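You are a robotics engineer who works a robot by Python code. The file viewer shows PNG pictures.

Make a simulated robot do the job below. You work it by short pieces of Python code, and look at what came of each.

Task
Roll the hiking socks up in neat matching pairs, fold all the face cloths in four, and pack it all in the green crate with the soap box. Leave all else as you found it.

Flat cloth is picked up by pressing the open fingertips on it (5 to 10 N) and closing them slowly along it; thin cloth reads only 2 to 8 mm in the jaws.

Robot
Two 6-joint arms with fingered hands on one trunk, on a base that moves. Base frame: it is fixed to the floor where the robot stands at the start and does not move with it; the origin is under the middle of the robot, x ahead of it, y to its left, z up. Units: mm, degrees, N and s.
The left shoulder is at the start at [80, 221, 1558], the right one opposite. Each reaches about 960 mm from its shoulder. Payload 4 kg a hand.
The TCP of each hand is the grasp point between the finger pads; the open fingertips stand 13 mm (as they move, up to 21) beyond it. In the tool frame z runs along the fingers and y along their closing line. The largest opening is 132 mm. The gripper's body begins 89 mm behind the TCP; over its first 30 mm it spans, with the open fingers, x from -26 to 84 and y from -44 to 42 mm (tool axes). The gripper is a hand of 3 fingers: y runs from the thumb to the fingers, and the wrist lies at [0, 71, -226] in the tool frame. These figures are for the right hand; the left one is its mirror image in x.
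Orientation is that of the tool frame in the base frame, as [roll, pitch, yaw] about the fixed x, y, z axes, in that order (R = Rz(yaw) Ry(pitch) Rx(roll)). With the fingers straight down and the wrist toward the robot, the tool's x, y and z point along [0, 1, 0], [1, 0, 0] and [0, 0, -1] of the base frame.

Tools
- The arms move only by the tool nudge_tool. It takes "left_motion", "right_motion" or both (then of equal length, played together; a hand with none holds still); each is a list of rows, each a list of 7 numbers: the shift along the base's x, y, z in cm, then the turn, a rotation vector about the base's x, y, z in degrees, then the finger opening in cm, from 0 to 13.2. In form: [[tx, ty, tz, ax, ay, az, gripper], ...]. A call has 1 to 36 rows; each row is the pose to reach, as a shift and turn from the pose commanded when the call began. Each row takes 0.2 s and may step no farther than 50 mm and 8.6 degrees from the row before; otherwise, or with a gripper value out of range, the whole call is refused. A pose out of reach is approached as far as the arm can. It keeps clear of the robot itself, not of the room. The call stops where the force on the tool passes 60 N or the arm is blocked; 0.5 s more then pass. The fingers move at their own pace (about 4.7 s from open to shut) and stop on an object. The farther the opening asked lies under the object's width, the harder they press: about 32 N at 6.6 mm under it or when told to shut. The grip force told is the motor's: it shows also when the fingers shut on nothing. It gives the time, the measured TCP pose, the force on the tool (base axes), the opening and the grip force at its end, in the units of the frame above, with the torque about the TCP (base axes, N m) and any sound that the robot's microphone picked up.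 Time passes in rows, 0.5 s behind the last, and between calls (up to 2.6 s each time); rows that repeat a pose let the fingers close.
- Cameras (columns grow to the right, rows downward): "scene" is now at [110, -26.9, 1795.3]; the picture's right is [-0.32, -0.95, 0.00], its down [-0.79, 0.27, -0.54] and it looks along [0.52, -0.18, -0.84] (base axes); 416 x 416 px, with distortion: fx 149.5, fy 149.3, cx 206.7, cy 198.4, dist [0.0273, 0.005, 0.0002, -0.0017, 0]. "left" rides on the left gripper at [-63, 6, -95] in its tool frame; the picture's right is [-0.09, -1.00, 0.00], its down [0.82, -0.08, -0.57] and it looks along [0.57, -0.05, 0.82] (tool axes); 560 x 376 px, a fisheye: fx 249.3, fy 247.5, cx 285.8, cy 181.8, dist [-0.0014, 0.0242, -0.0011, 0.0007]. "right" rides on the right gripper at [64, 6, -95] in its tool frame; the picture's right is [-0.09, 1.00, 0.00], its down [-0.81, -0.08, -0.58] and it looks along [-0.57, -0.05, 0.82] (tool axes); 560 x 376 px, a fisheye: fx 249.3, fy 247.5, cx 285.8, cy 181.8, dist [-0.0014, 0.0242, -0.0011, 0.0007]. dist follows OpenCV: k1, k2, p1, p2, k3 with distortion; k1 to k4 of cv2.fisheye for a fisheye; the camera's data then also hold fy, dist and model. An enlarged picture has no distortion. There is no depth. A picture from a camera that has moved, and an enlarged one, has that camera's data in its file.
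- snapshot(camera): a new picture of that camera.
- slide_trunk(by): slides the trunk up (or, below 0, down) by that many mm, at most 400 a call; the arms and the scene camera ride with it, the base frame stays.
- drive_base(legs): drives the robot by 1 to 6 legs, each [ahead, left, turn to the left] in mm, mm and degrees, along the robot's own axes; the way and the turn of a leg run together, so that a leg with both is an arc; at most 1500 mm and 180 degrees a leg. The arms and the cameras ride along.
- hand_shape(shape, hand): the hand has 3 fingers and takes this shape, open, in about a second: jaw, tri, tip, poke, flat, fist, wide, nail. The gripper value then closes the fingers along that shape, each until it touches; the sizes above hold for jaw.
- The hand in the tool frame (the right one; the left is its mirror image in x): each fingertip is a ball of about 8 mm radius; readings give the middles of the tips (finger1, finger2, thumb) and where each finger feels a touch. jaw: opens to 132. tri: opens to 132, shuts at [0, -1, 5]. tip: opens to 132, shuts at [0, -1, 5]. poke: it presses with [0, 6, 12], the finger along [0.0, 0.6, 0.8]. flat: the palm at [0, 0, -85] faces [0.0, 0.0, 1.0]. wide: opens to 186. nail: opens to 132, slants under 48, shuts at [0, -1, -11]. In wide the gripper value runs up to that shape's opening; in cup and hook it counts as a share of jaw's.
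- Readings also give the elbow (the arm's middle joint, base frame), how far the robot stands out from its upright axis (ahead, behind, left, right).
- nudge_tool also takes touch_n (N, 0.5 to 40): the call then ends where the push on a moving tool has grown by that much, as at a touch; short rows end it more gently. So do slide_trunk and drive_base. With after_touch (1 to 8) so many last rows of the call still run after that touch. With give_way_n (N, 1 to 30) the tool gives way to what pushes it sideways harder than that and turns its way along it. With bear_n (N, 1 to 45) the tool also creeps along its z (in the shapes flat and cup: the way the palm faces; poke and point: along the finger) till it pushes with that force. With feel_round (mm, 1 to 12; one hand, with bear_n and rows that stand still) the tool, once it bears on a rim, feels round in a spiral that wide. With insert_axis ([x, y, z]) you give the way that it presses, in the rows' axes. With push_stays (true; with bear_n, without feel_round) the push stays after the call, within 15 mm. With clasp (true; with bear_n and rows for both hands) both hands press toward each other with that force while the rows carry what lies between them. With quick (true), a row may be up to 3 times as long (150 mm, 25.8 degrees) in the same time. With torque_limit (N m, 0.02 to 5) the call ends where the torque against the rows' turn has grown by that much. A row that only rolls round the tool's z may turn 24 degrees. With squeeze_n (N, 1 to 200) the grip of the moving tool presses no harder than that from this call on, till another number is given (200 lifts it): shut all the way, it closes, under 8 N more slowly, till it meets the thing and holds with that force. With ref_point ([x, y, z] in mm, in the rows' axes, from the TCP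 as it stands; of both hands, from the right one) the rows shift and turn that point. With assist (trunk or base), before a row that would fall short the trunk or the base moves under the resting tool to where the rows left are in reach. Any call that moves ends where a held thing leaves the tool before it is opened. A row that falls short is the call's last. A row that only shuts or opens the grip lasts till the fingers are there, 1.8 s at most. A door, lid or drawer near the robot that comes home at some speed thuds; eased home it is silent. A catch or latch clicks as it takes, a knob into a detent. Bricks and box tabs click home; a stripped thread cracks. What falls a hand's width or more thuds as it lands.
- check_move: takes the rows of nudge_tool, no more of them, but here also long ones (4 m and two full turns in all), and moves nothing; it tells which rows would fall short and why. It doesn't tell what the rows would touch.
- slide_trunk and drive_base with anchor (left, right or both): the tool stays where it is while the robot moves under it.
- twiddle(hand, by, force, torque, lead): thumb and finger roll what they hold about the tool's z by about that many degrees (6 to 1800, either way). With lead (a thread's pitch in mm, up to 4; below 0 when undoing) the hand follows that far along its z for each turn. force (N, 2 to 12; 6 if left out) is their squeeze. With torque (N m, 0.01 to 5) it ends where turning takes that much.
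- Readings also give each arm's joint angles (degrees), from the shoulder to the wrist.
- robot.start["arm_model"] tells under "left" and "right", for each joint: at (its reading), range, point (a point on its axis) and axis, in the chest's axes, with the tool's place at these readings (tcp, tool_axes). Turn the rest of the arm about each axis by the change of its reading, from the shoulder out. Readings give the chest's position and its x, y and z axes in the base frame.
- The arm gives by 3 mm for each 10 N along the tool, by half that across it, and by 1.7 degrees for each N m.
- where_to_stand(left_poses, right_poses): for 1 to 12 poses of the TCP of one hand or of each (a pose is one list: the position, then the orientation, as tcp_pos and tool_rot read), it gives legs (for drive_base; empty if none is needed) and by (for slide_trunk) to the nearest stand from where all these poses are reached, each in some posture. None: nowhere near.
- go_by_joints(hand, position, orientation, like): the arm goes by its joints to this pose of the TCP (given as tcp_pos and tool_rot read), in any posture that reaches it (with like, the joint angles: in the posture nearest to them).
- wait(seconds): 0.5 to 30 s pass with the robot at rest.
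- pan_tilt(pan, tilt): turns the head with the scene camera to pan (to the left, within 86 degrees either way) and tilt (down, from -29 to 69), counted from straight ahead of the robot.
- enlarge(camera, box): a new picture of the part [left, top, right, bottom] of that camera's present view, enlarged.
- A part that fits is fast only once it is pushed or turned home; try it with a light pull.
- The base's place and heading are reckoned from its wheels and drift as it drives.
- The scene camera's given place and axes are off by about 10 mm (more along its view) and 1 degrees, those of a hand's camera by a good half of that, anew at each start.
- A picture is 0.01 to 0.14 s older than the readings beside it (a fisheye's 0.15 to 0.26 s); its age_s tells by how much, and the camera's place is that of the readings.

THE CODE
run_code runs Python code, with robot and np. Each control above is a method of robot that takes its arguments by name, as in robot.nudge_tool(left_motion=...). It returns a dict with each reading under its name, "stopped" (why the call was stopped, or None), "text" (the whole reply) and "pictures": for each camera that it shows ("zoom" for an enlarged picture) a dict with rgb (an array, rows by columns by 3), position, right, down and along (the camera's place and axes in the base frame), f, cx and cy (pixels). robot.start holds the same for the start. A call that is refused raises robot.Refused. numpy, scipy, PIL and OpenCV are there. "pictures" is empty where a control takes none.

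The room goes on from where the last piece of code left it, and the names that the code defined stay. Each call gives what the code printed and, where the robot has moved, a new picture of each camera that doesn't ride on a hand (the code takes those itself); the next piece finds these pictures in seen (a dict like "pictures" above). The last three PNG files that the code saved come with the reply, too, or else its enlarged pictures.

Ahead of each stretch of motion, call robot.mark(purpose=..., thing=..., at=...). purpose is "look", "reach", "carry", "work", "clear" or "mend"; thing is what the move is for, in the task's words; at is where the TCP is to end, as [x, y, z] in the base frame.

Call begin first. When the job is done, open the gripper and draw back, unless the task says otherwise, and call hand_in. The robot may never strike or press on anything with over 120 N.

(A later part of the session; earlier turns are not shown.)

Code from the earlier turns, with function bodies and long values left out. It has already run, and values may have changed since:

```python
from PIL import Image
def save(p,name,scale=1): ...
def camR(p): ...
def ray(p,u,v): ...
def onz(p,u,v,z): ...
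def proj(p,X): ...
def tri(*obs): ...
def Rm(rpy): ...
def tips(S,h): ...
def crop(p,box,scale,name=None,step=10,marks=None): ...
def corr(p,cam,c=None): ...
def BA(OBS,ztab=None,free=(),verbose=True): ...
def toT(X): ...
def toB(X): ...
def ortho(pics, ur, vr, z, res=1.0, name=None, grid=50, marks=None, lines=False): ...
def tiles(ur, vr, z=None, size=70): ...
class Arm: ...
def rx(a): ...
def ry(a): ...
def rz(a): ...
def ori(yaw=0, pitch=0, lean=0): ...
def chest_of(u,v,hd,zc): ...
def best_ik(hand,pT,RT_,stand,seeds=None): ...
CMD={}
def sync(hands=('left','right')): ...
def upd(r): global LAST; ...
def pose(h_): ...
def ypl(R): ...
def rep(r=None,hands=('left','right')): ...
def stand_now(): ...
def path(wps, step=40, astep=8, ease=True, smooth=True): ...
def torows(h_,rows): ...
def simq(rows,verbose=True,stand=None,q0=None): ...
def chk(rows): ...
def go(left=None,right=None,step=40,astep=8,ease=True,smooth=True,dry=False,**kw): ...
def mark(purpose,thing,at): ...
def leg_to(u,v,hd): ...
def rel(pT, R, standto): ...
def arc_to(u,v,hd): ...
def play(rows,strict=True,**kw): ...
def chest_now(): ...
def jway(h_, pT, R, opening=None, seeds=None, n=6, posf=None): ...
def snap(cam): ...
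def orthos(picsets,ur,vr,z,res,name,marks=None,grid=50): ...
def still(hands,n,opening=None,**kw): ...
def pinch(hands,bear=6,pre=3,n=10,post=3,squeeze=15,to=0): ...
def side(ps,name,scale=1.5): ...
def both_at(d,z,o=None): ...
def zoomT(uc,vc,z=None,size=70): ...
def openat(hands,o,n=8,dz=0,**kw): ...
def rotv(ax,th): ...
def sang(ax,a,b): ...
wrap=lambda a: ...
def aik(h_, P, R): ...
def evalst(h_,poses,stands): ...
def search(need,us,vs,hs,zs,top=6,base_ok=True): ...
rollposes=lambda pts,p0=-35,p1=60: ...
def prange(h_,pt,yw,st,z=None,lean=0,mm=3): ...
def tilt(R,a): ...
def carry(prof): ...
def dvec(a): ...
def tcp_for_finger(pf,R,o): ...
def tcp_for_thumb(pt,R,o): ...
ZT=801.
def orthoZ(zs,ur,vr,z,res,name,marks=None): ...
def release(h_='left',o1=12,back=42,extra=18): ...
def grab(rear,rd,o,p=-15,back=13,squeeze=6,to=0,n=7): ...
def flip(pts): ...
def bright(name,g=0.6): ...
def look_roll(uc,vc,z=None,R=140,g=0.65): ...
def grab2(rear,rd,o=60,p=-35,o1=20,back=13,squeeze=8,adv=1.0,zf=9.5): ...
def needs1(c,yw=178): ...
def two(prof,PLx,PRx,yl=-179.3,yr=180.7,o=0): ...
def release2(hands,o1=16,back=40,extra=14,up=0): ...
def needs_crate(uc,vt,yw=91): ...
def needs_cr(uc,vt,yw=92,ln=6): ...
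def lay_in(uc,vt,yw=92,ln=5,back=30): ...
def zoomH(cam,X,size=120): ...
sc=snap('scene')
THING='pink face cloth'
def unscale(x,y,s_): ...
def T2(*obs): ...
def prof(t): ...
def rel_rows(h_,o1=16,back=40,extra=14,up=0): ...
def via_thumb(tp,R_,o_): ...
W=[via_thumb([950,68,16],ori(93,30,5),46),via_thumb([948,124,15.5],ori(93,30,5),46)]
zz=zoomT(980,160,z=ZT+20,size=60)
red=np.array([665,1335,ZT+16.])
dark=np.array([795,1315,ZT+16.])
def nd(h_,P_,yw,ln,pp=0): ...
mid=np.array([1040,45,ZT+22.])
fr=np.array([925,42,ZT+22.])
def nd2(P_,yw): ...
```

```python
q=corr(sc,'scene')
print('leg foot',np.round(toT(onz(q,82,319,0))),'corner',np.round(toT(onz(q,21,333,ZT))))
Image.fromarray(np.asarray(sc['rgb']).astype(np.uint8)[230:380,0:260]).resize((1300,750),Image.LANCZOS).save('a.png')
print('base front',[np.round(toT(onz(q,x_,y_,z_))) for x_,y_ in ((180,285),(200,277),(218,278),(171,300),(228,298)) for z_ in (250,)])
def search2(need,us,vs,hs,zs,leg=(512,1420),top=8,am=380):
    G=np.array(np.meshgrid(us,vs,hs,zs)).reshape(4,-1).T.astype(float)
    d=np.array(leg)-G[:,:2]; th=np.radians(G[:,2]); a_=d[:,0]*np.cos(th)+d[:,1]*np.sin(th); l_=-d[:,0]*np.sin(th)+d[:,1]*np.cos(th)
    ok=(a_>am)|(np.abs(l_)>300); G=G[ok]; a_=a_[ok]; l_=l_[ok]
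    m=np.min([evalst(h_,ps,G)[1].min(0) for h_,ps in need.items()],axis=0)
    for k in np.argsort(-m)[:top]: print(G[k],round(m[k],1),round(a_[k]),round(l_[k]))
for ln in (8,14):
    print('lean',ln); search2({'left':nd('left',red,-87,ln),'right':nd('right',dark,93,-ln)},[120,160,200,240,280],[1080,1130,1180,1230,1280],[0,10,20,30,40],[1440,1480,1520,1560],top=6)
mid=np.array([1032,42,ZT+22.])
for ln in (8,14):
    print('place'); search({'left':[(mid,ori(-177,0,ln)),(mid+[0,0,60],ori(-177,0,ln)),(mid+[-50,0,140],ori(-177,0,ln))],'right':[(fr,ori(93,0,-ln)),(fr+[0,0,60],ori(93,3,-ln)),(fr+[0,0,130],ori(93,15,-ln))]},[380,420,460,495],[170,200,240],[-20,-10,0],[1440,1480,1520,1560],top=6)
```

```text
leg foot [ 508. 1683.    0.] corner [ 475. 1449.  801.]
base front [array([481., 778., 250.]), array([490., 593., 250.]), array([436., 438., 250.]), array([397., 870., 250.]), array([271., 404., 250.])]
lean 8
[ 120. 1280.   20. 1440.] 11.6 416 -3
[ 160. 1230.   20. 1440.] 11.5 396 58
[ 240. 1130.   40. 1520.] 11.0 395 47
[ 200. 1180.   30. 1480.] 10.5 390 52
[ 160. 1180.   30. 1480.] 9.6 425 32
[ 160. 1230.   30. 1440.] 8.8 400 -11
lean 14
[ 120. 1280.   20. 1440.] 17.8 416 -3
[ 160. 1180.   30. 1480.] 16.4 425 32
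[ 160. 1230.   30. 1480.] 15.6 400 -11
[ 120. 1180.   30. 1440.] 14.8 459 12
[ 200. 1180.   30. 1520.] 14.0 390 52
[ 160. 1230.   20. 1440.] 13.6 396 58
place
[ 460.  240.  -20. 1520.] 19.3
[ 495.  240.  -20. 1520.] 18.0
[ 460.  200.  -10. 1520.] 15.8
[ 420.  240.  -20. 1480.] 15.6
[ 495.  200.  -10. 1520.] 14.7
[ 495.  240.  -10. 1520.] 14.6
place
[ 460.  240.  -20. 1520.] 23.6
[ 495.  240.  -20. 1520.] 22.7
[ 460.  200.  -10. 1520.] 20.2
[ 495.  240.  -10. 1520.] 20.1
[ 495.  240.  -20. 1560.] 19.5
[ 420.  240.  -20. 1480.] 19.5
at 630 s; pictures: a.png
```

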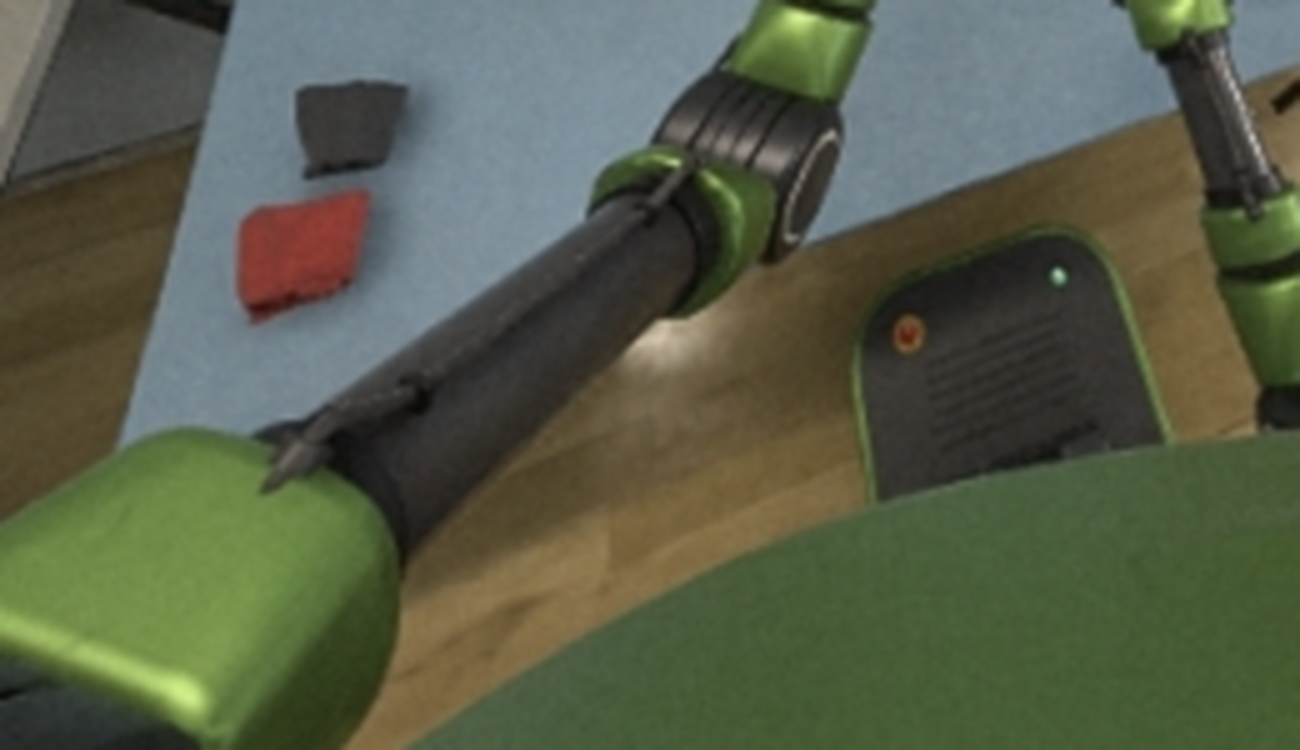

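```python
W=[via_thumb([949,88,17],ori(93,30,5),46),via_thumb([948,72,55],ori(93,30,4),46),([925,60,ZT+150],ori(96,35,0),60),([875,-55,ZT+222],ori(100,42,-8),90)]
rows=go(right=W,step=34,dry=True)
mark('clear',THING,W[-1][0])
go(right=W,step=34); rep()
T=tiles((820,1230),(-100,520),size=70)
ortho(T,(820,1230),(-100,520),ZT+8,res=.6,name='a.png',grid=50)
```

```text
right 11 margins [41, 39, 33, 29, 25, 22, 20, 18, 16, 15, 15] end q [  23.    2.  103.    5. -100. -115.] max dq 10
every row is in reach
right fingertips at the last pose, as now bent (base frame): [[813.0, -279.0, 1038.0], [836.0, -283.0, 1041.0], [819.0, -328.0, 999.0]]
t 633.1 stopped: None
  left [ 794.3  529.4 1018.7] ypl [-136.9   -5.1   -0.1] F [ 0.  -0.4 -0.2] open 39.9 grip 0.0 q [8.0, -21.0, 124.0, -25.0, -65.0, -144.0]
  right [ 874.2  -56.1 1023.7] ypl [100.2  42.2  -8.2] F [ 0.2 -0.1 -0.1] open 91.2 grip 0.1 q [23.0, 1.0, 104.0, 5.0, -100.0, -115.0]
   right joints allow a turn about the tool's z of : [20.0, -50.0]
at 633 s; pictures: scene, a.png
```

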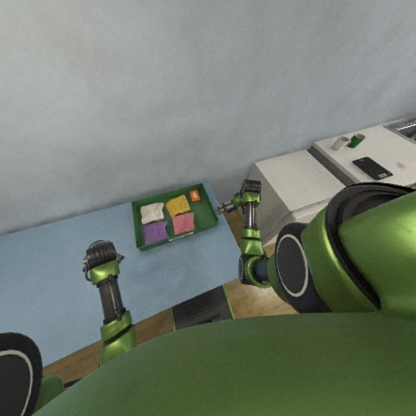

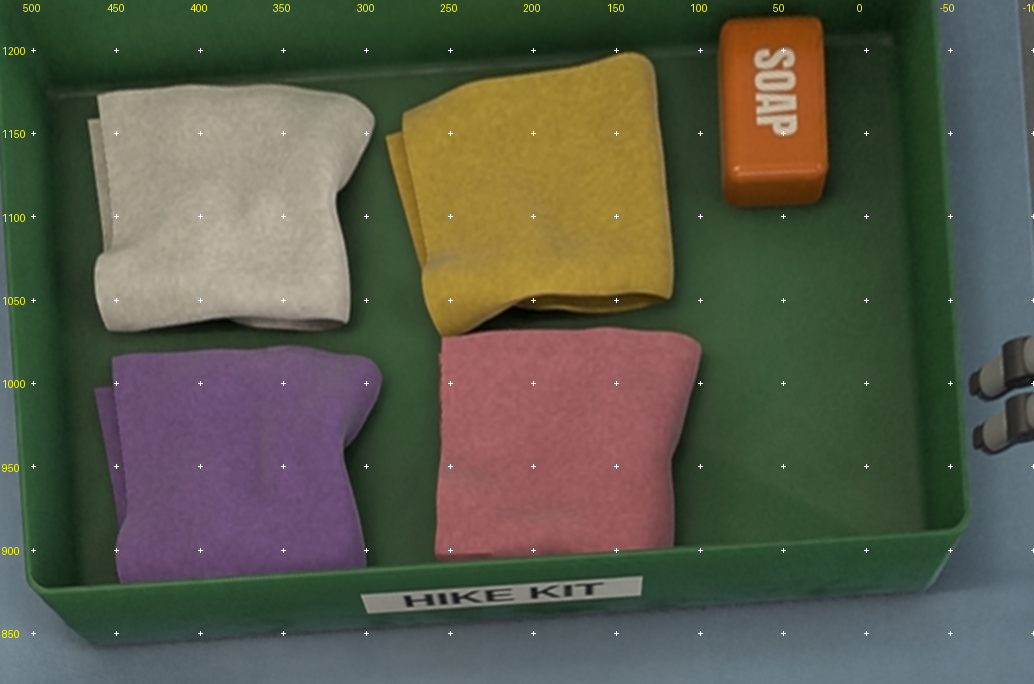

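```python
THING='hiking socks'
mark('reach',THING,[665,1335,ZT+120])
lg=arc_to(195,1185,30); print(lg)
r=upd(robot.drive_base(legs=[lg])); sync(); print(r['stopped'],stand_now()); rep()
T=tiles((560,900),(1200,1480),size=40)
ortho(T,(560,900),(1200,1480),ZT+20,res=.36,name='a.png',grid=25)
side([snap('left'),snap('right')],'b.png',1.4)
zRs=zoomH('right',[730,1325,ZT+20],size=170); save(zRs,'c.png',1.7)
```

```text
[58.31632513036724, 1015.1303546842271, 28.12728251032557]
None (np.float64(203.74351930628168), np.float64(1188.393957549722), np.float64(28.87271748967443), 1560.6)
t 638.7 stopped: None
  left [ 397.8 1650.5 1019.1] ypl [-109.9   -5.2   -0.1] F [0.7 0.1 0.1] open 39.9 grip 0.0 q [8.0, -21.0, 124.0, -25.0, -65.0, -144.0]
  right [ 735.6 1164.7 1023.4] ypl [127.1  42.2  -8.1] F [ 0.4 -0.3 -0.5] open 91.2 grip 0.1 q [23.0, 1.0, 104.0, 5.0, -100.0, -115.0]
at 639 s; pictures: scene, a.png, b.png, c.png
```

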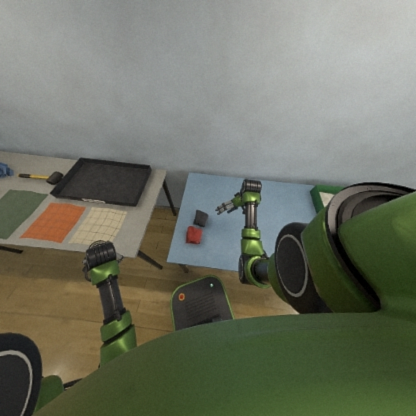

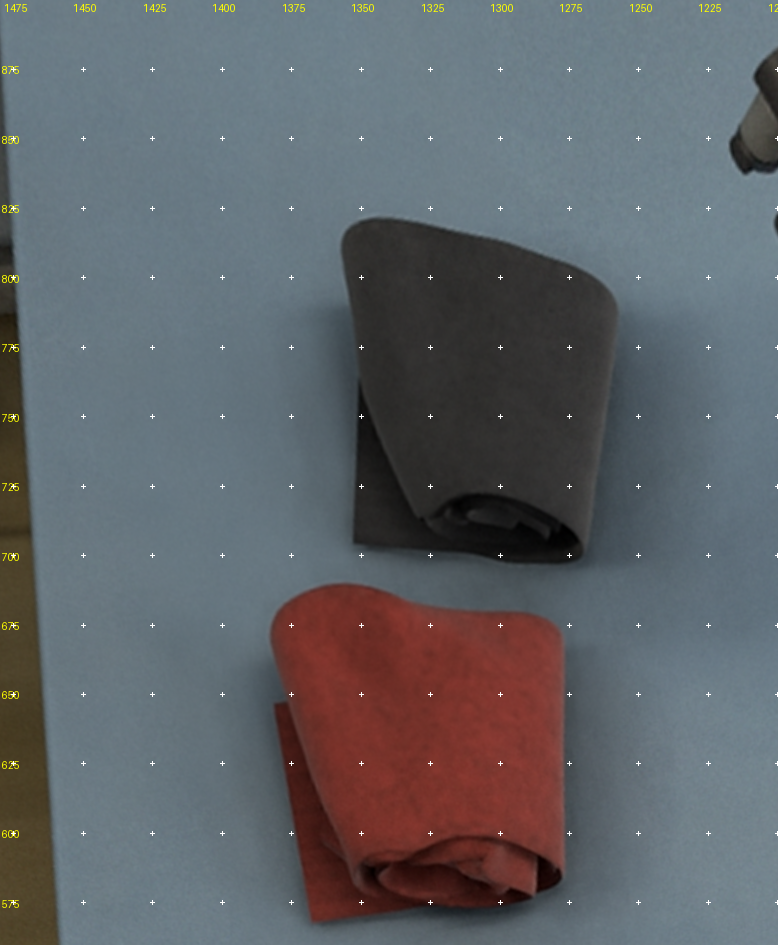

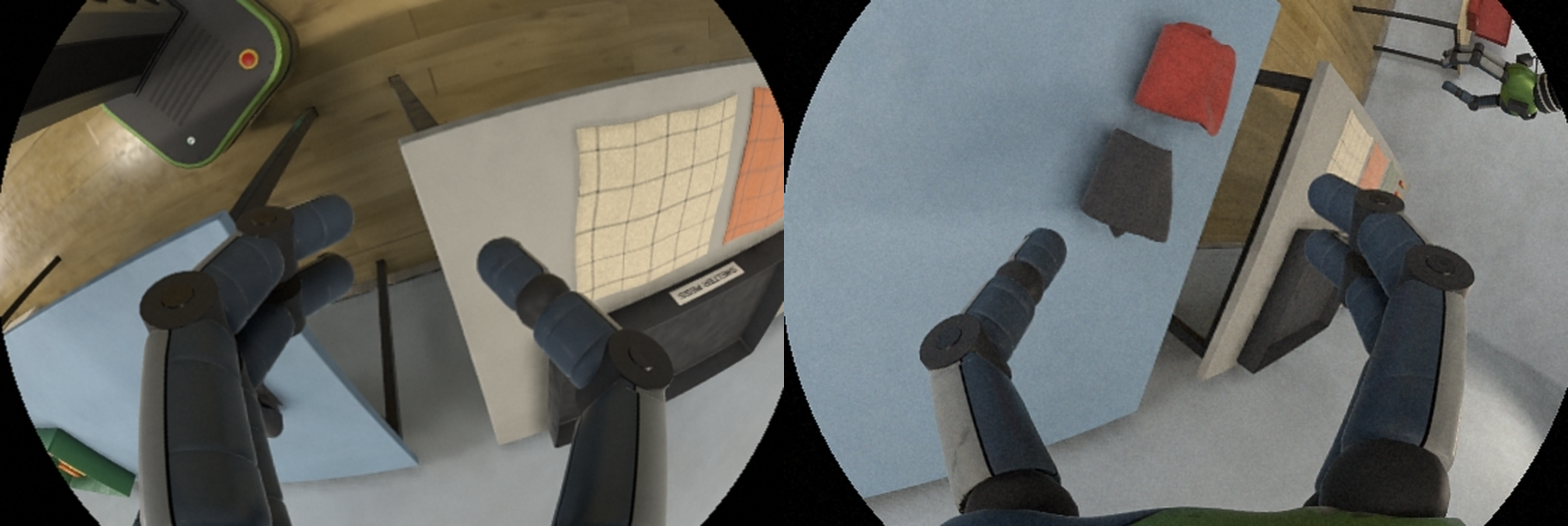

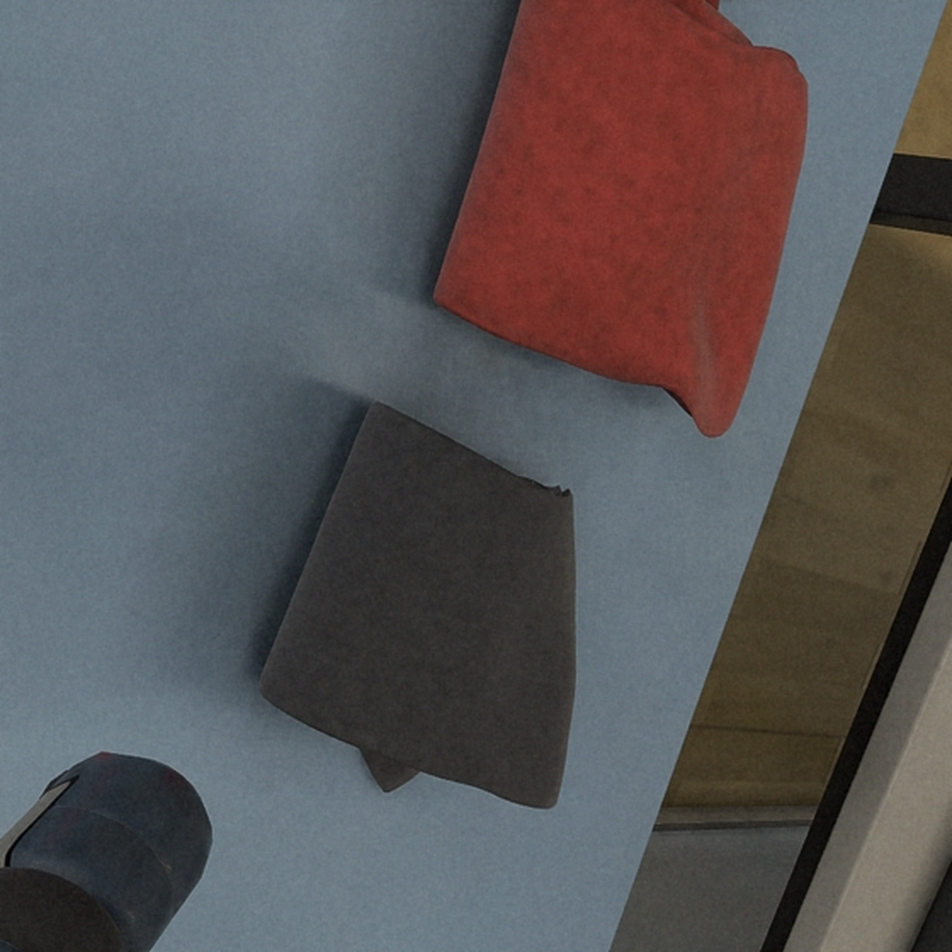

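```python
z1=robot.enlarge(camera='scene',box=[0,140,170,270])['pictures']['zoom']; save(z1,'a.png',1.8)
T2_=tiles((450,1250),(1600,2900),z=ZT-20,size=60)
ortho(T2_,(400,1250),(1600,3000),ZT-20,res=1.2,name='b.png',grid=100)
z2=robot.enlarge(camera='left',box=[380,40,560,220])['pictures']['zoom']; save(z2,'c.png',1.5)
```

```text
at 639 s; pictures: a.png, b.png, c.png
```

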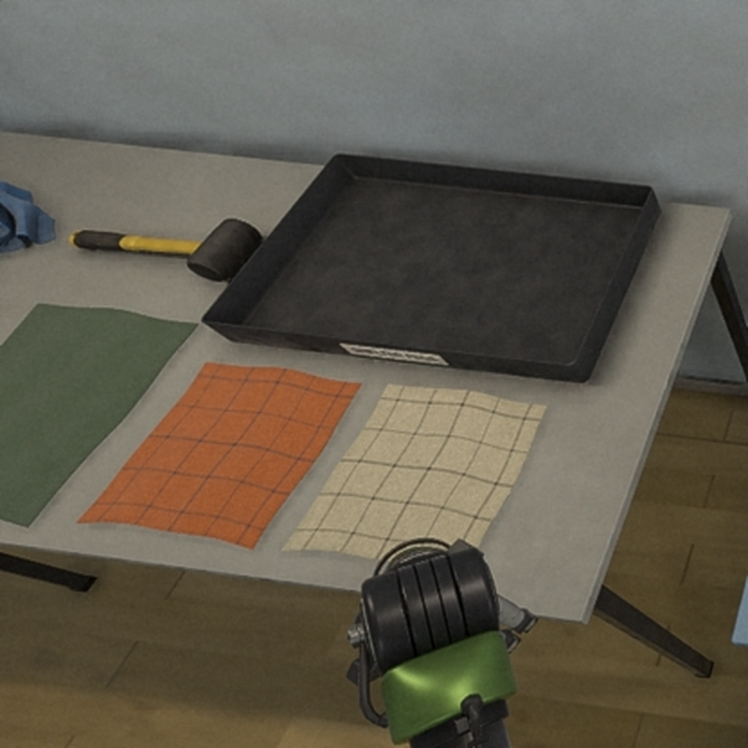

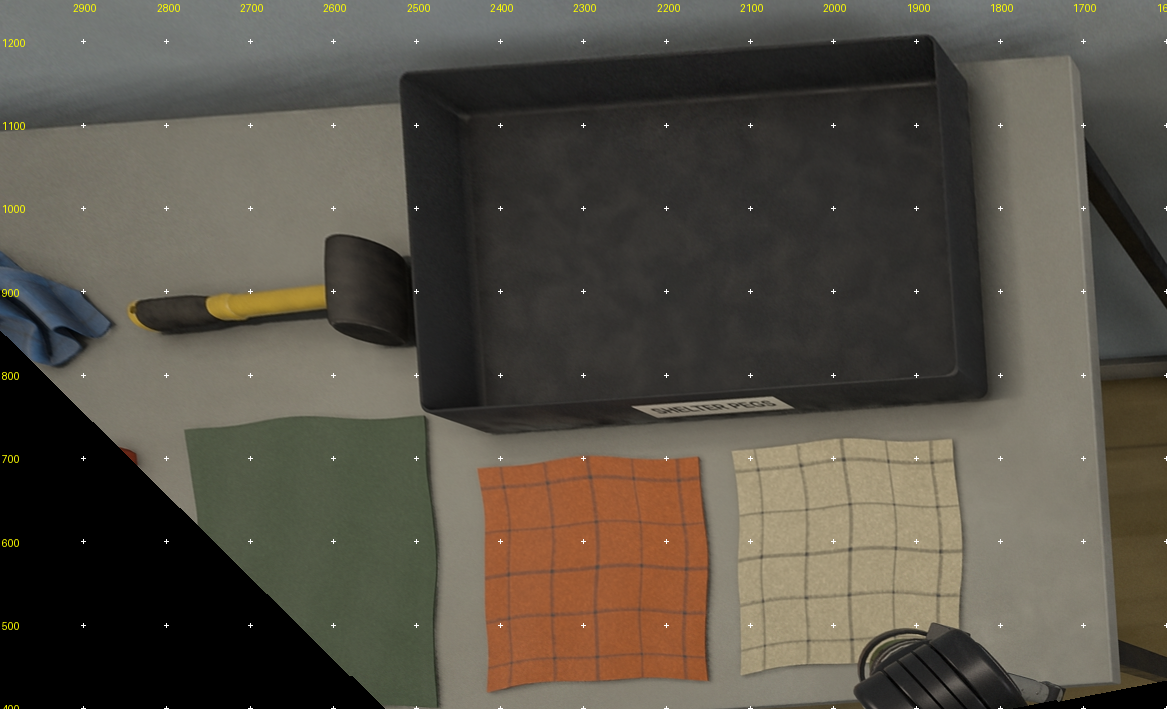

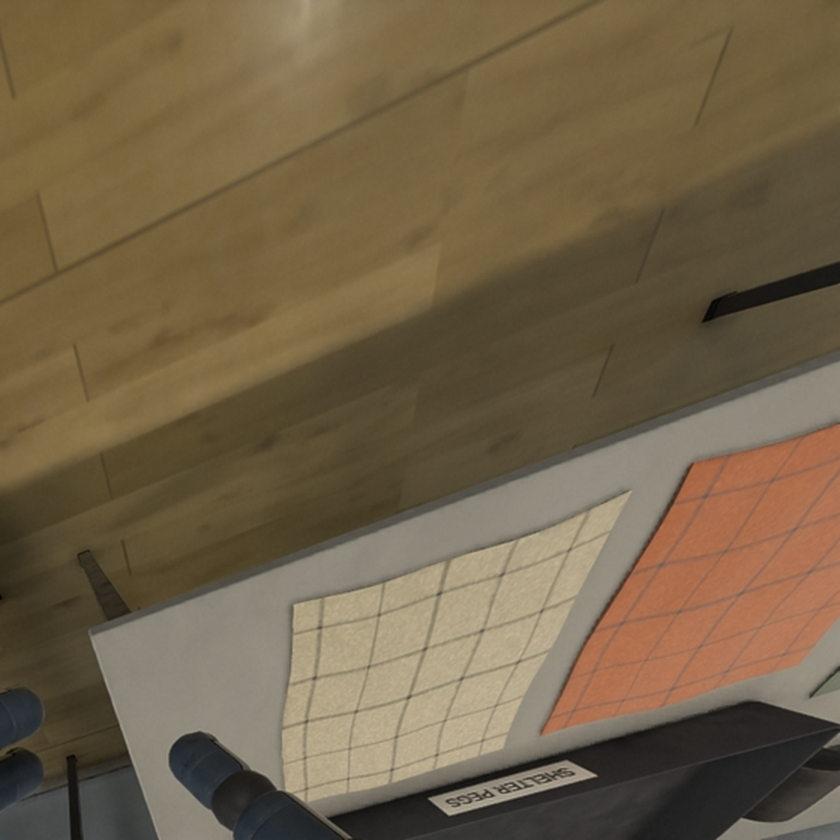

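```python
st=stand_now(); RG=np.array([628.,1328.]); DG=np.array([754.,1307.])
for zc_ in (1560,1520,1490,1460):
    s_=(st[0],st[1],st[2],zc_)
    for ln in (6,12):
        a_=evalst('left',[([*RG,ZT+15],ori(-84,0,ln)),([*RG,ZT+75],ori(-84,3,ln)),([*RG,ZT+130],ori(-88,12,ln))],[s_])[1].ravel()
        b_=evalst('right',[([*DG,ZT+15],ori(92,0,-ln)),([*DG,ZT+75],ori(92,3,-ln)),([*DG,ZT+130],ori(96,12,-ln))],[s_])[1].ravel()
        print(zc_,ln,np.round(a_),np.round(b_))
```

```text
1560 6 [10. 24. 21.] [ 2. 16. 13.]
1560 12 [17. 26. 25.] [10. 18. 16.]
1520 6 [26. 18. 15.] [19.  9.  7.]
1520 12 [28. 21. 19.] [20. 11. 10.]
1490 6 [21. 14. 11.] [13.  5.  3.]
1490 12 [24. 16. 14.] [15.  7.  6.]
1460 6 [17.  9.  7.] [ 8.  1. -1.]
1460 12 [19. 12. 10.] [10.  3.  2.]
at 639 s; pictures: none, as the robot has not moved
```

```python
mark('reach','red hiking socks',[*RG,ZT+16])
r=upd(robot.slide_trunk(by=-30)); sync()
RL=ori(-84,0,10)
W=[([520,1470,ZT+160],ori(-97,-2,6),120),([618,1335,ZT+100],RL,120),([622,1329,ZT+80],RL,120)]
rows=go(left=W,step=38,dry=True)
go(left=W,step=38); rep()
plR=snap('left'); side([plR],'b.png',1.8); bright('b.png',.8)
orthos([[corr(plR,'left')]],(550,720),(1240,1420),ZT+3,.3,'a.png',marks=[RG],grid=25)
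zRs2=zoomH('right',[640,1325,ZT+20],size=120); save(zRs2,'c.png',1.4)
```

```text
left 13 margins [23, 24, 26, 28, 29, 26, 22, 19, 17, 16, 15, 17, 19] end q [-50.  12.  72. -39. -96. -59.] max dq 9
every row is in reach
left fingertips at the last pose, as now bent (base frame): [[965.0, 1066.0, 873.0], [988.0, 1062.0, 877.0], [987.0, 1120.0, 876.0]]
t 643.7 stopped: None
  left [ 621.3 1329.8  880.5] ypl [-84.    0.1  10. ] F [ 0.1 -0.1  0.3] open 118.5 grip 0.1 q [-50.0, 11.0, 74.0, -39.0, -96.0, -60.0]
  right [ 735.6 1165.3  993.3] ypl [127.1  42.2  -8.1] F [ 0.5  0.  -0.5] open 91.2 grip 0.1 q [23.0, 1.0, 104.0, 5.0, -100.0, -115.0]
   left joints allow a turn about the tool's z of : [100.0, -240.0]
at 644 s; pictures: scene, b.png, a.png, c.png
```

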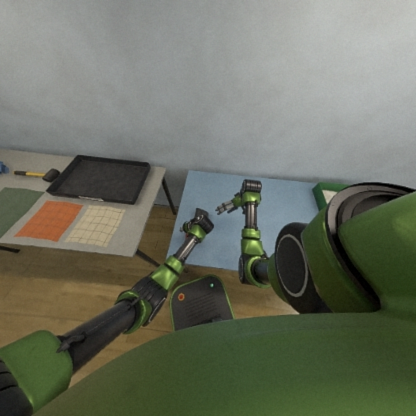

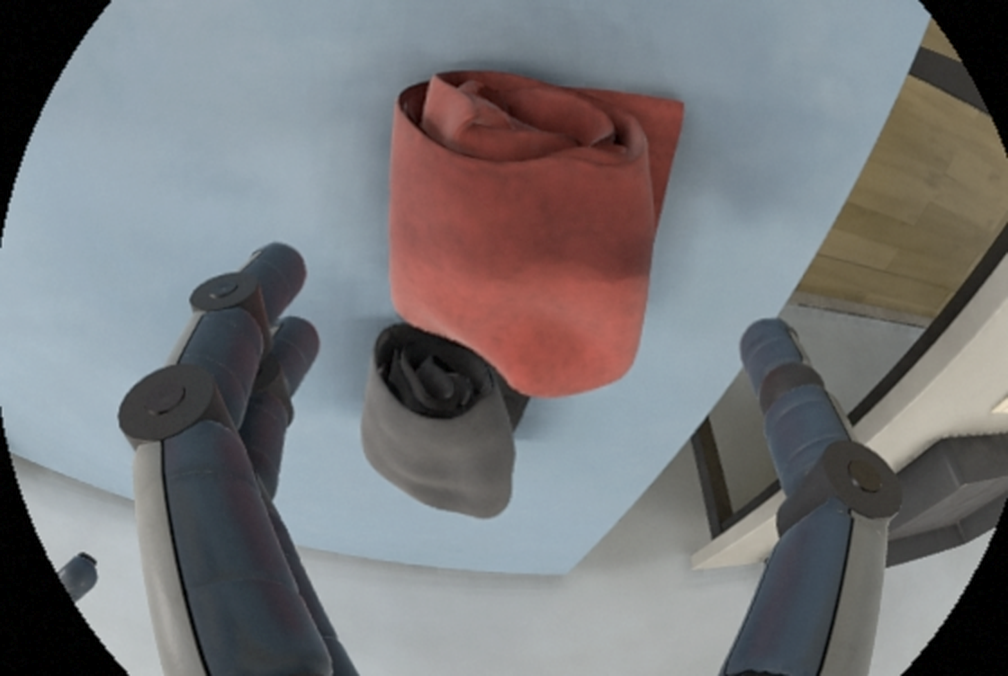

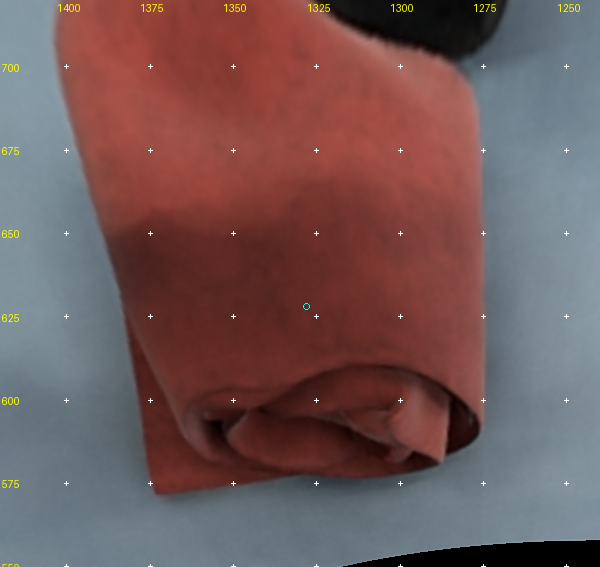

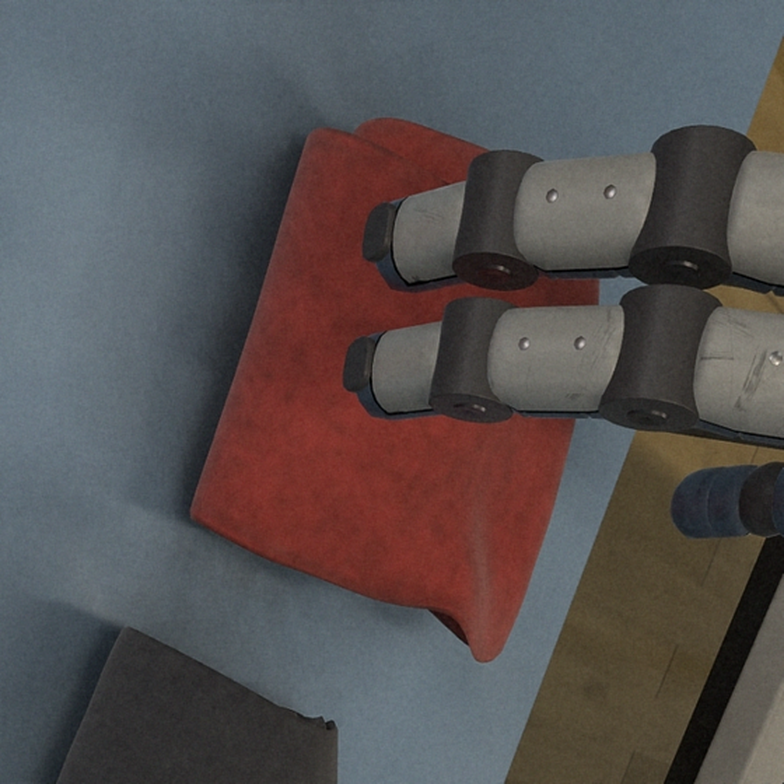

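```python
RG=np.array([627.,1331.])
go(left=[([*RG,ZT+45],RL,120),([*RG,ZT+18],RL,120)],step=22); rep(hands=['left'])
pa=snap('left')
mark('work','red hiking socks',[*RG,ZT+15])
pinch(['left'],bear=2.5,pre=2,n=12,post=1,squeeze=6,to=56); rep(hands=['left'])
side([pa,snap('left')],'b.png',1.4); bright('b.png',.8)
zRs2=zoomH('right',[640,1325,ZT+20],size=120); save(zRs2,'c.png',1.2)
```

```text
t 645.2 stopped: None
  left [ 626.1 1331.8  818.3] ypl [-83.9   0.1  10. ] F [ 0.9 -0.2 -0.4] open 118.5 grip 0.0 q [-50.0, 16.0, 57.0, -39.0, -86.0, -52.0]
   left joints allow a turn about the tool's z of : [100.0, -240.0]
t 649.3 stopped: None
  left [ 627.7 1330.8  816.4] ypl [-84.    0.4  10. ] F [ 0.6 -1.4  4.1] open 48.0 grip 1.6 q [-50.0, 16.0, 56.0, -39.0, -86.0, -52.0]
   left_mean force : [0.67, -1.17, 2.17]
   left_touch : [[-15.7, 35.2, 13.8], None, None]
   right_mean force : [0.63, -0.21, -0.37]
   left joints allow a turn about the tool's z of : [100.0, -240.0]
at 650 s; pictures: scene, b.png, c.png
```

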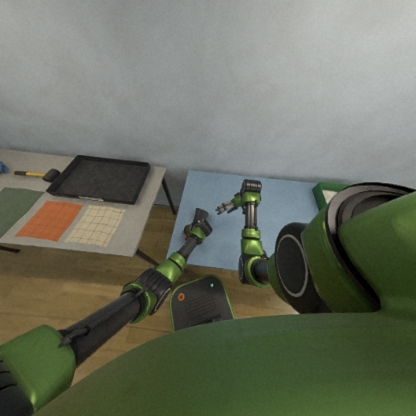

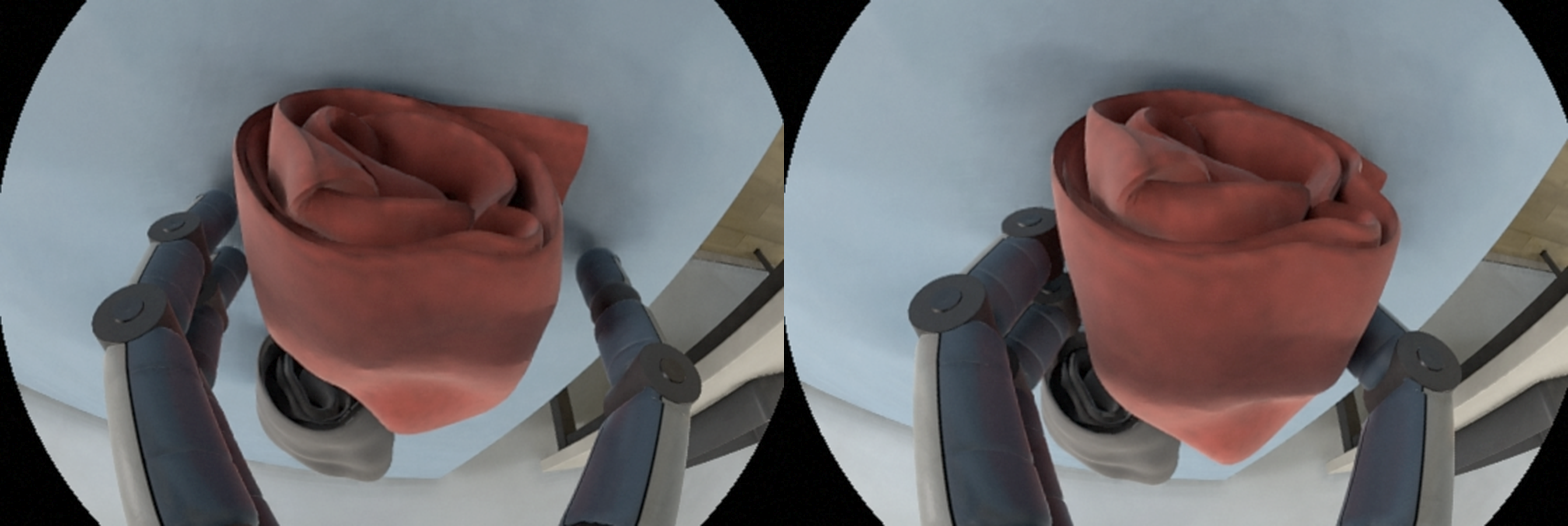

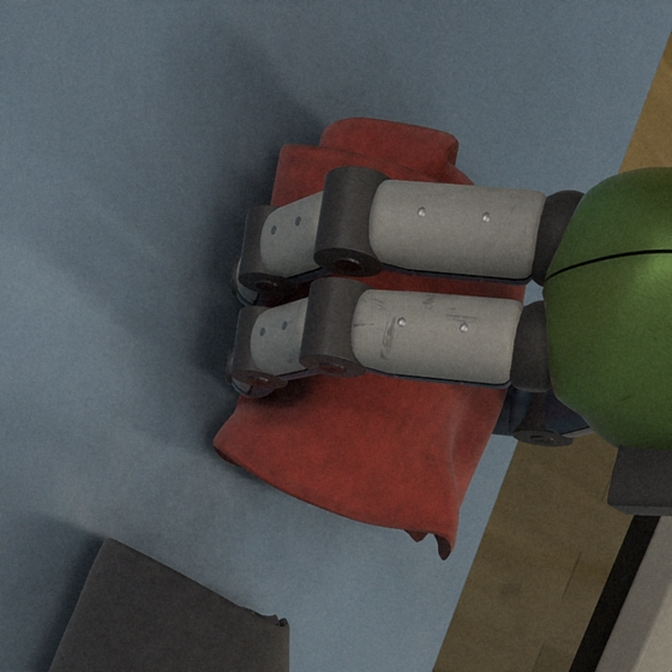

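```python
p_,R_,o_=CMD['left']; print(o_)
mark('carry','red hiking socks',[*RG,ZT+70])
play({'left':[(p_,R_,o) for o in (44,38,34)]},squeeze_n=5,strict=False); rep(hands=['left'])
go(left=[([*RG,ZT+70],RL,34)],step=14); rep(hands=['left'])
side([snap('left')],'b.png',1.8); bright('b.png',.8)
zRs2=zoomH('right',[640,1325,ZT+60],size=130); save(zRs2,'c.png',1.2)
zz=zoomT(620,1335,z=ZT+60,size=46); save(zz,'a.png',1.6)
```

```text
56.0
t 651.0 stopped: None
  left [ 626.9 1331.4  816. ] ypl [-84.1   0.2   9.9] F [ 1. -1.  3.] open 33.9 grip 4.1 q [-50.0, 16.0, 56.0, -39.0, -86.0, -52.0]
   left_mean force : [0.47, -1.46, 3.46]
   left_touch : [[-15.6, 23.6, 12.6], None, None]
   right_mean force : [0.63, -0.18, -0.34]
   left joints allow a turn about the tool's z of : [100.0, -240.0]
t 653.0 stopped: None
  left [ 626.3 1331.5  869.5] ypl [-84.1  -0.4   9.9] F [ 1.4 -0.1 -0.6] open 31.5 grip 1.4 q [-50.0, 13.0, 70.0, -40.0, -95.0, -58.0]
   left joints allow a turn about the tool's z of : [100.0, -240.0]
at 653 s; pictures: scene, b.png, c.png, a.png
```

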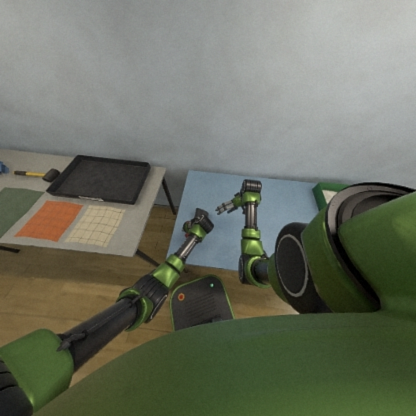

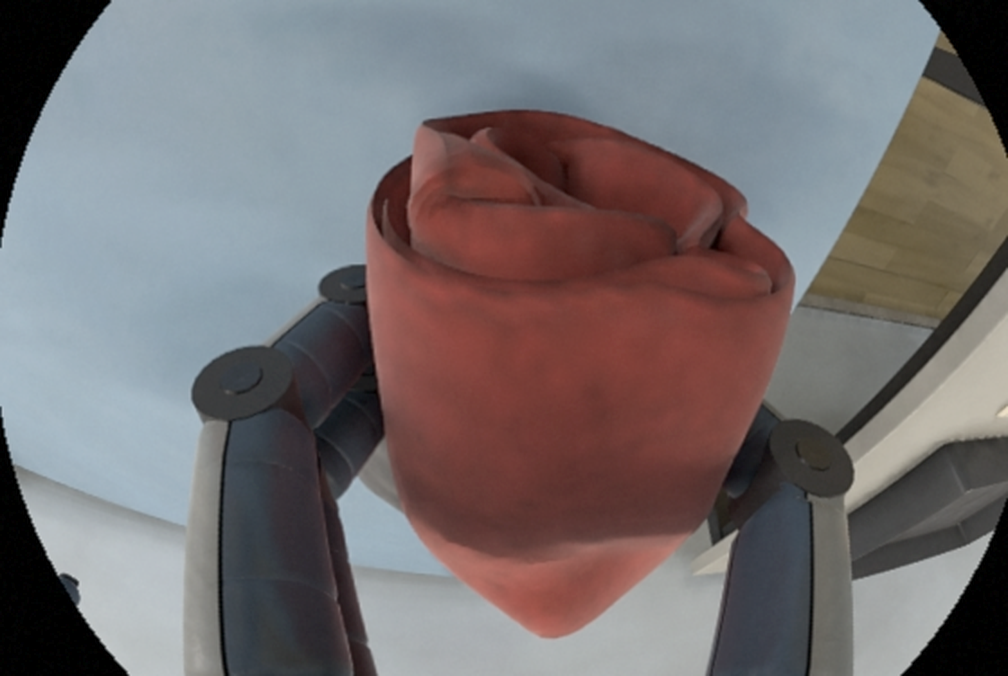

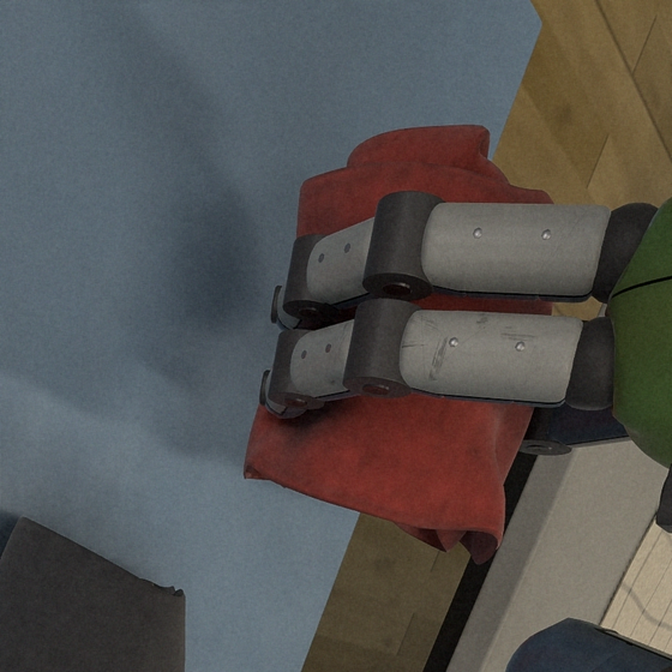

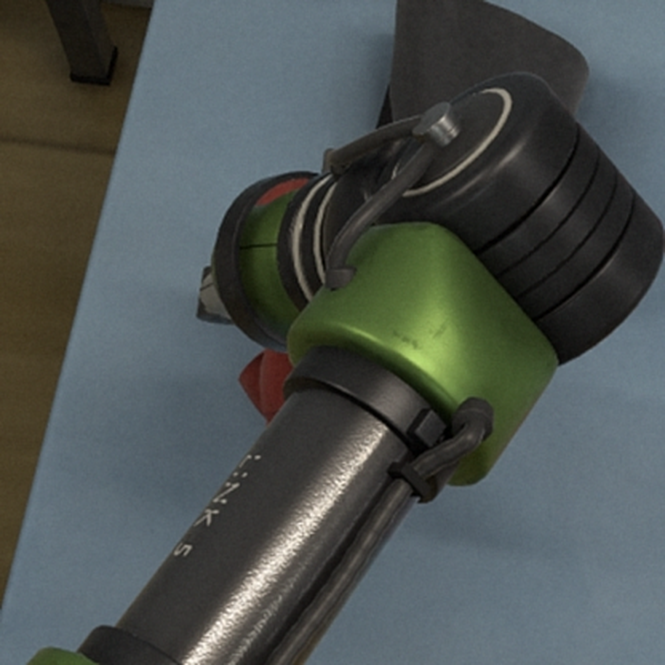

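```python
RR=ori(92,0,-10); DG=np.array([754.,1308.])
WL=[([600,1365,ZT+135],ori(-97,0,10),34),([545,1420,ZT+195],ori(-120,-3,8),34),([510,1440,ZT+215],ori(-135,-6,6),34),([510,1440,ZT+215],ori(-135,-6,6),34)]
WR=[([738,1180,ZT+180],ori(122,37,-8),108),([742,1225,ZT+145],ori(110,24,-9),108),([746,1280,ZT+105],ori(98,9,-10),108),([748,1306,ZT+78],RR,108)]
rows=go(left=WL,right=WR,step=32,dry=True)
print([round(np.linalg.norm(a[0]+a[1]@[0,71,-226]-b[0]-b[1]@[0,71,-226])) for a,b in zip(rows['left'],rows['right'])])
print([round(np.linalg.norm(a[0]+a[1]@[0,0,-90]-b[0]-b[1]@[0,71,-226])) for a,b in zip(rows['left'],rows['right'])])
```

```text
left 11 margins [20, 20, 21, 23, 26, 30, 28, 24, 21, 21, 21] end q [ -35.  -18.  126.  -32.  -74. -128.] max dq 9
right 11 margins [15, 16, 18, 19, 20, 21, 19, 17, 14, 11, 10] end q [ -18.   16.   67.  -35. -105.  -44.] max dq 11
every row is in reach
left fingertips at the last pose, as now bent (base frame): [[879.0, 1230.0, 1006.0], [891.0, 1209.0, 1009.0], [928.0, 1243.0, 1014.0]]
right fingertips at the last pose, as now bent (base frame): [[1098.0, 1086.0, 871.0], [1121.0, 1081.0, 875.0], [1082.0, 981.0, 875.0]]
[279, 281, 287, 289, 294, 299, 299, 301, 303, 304, 309]
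[386, 375, 365, 352, 338, 322, 299, 274, 247, 225, 219]
at 653 s; pictures: scene
```

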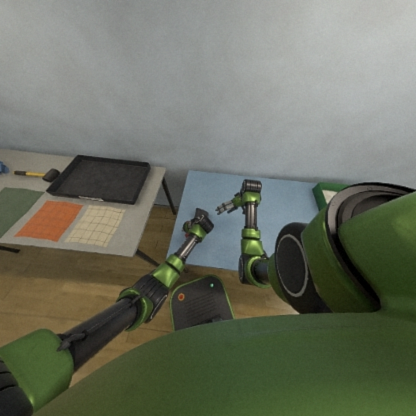

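```python
mark('reach','dark hiking socks',[*DG,ZT+16])
go(left=WL,right=WR,step=32); rep()
prD=snap('right'); side([snap('left'),prD],'b.png',1.4); bright('b.png',.7)
orthos([[corr(prD,'right')]],(670,850),(1220,1400),ZT+3,.3,'a.png',marks=[DG],grid=25); bright('a.png',.7)
```

```text
t 656.5 stopped: None
  left [ 509.2 1441.3 1014.5] ypl [-135.2   -6.3    6. ] F [ 0.1 -0.6 -0.4] open 31.5 grip 0.3 q [-35.0, -18.0, 126.0, -32.0, -74.0, -127.0]
  right [ 747.3 1306.2  878.9] ypl [ 92.2   0.1 -10.3] F [ 0.5  0.9 -0.7] open 109.5 grip 0.1 q [-18.0, 15.0, 69.0, -35.0, -106.0, -44.0]
   left joints allow a turn about the tool's z of : [30.0, -60.0]
   right joints allow a turn about the tool's z of : [220.0, -120.0]
at 656 s; pictures: scene, b.png, a.png
```

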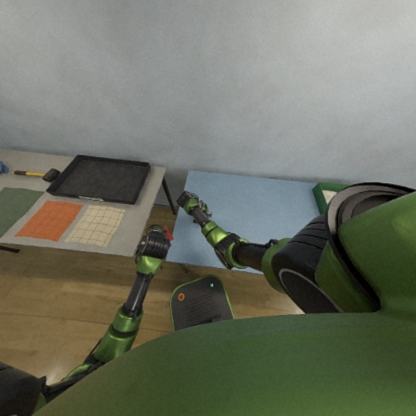

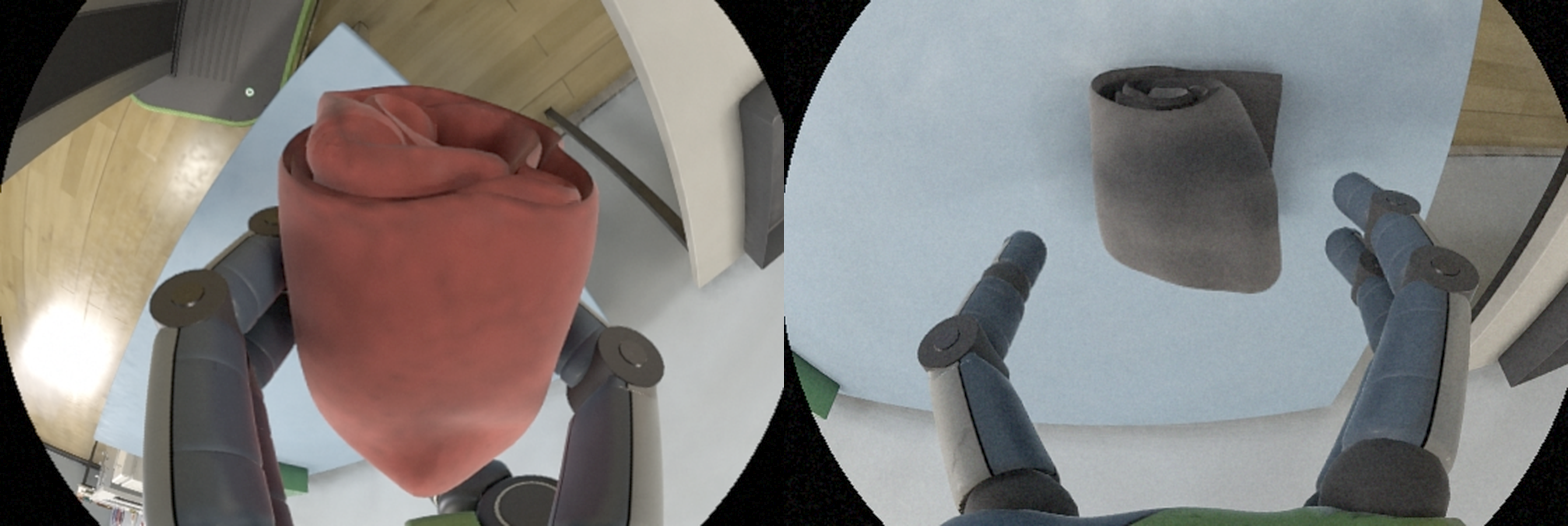

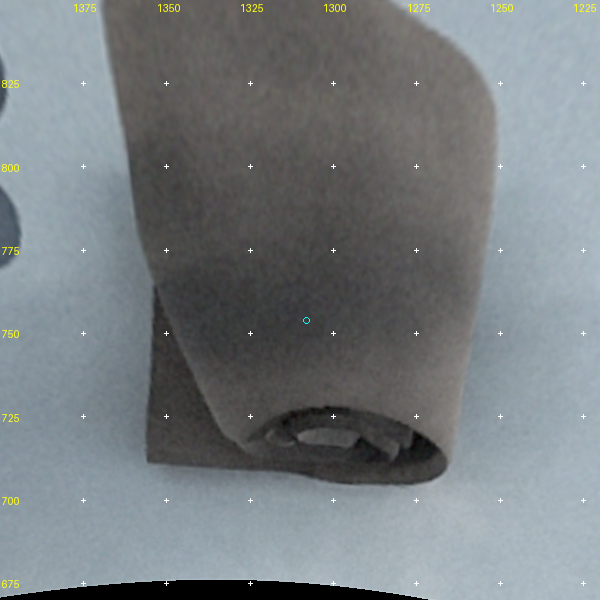

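```python
DG=np.array([757.,1309.])
go(right=[([*DG,ZT+45],RR,108),([*DG,ZT+18],RR,108)],left=[(None,None,28),(None,None,25)],step=22); rep()
pa=snap('right')
mark('work','dark hiking socks',[*DG,ZT+15])
pinch(['right'],bear=2.5,pre=2,n=14,post=1,squeeze=5,to=32); rep(hands=['right'])
side([pa,snap('right')],'b.png',1.4); bright('b.png',.65)
side([snap('left')],'a.png',1.4)
```

```text
t 657.9 stopped: None
  left [ 509.3 1441.2 1014.4] ypl [-135.2   -6.3    6. ] F [ 0.1 -0.6 -0.2] open 24.9 grip 2.3 q [-35.0, -18.0, 126.0, -32.0, -74.0, -127.0]
  right [ 756.6 1308.6  818.5] ypl [ 92.1  -0.1 -10.2] F [ 0.5  0.6 -0.6] open 109.5 grip 0.1 q [-18.0, 21.0, 49.0, -34.0, -94.0, -37.0]
   left joints allow a turn about the tool's z of : [30.0, -60.0]
   right joints allow a turn about the tool's z of : [220.0, -120.0]
t 663.2 stopped: None
  right [ 757.2 1309.9  816.1] ypl [ 92.1   0.1 -10.2] F [0.5 2.1 3.3] open 34.2 grip 5.0 q [-18.0, 21.0, 48.0, -34.0, -93.0, -37.0]
   left_mean force : [-0.1, -0.44, -0.24]
   right_mean force : [0.85, 1.39, 1.95]
   right_touch : [[15.7, 24.4, 14.4], None, None]
   right joints allow a turn about the tool's z of : [220.0, -120.0]
at 666 s; pictures: scene, b.png, a.png
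```

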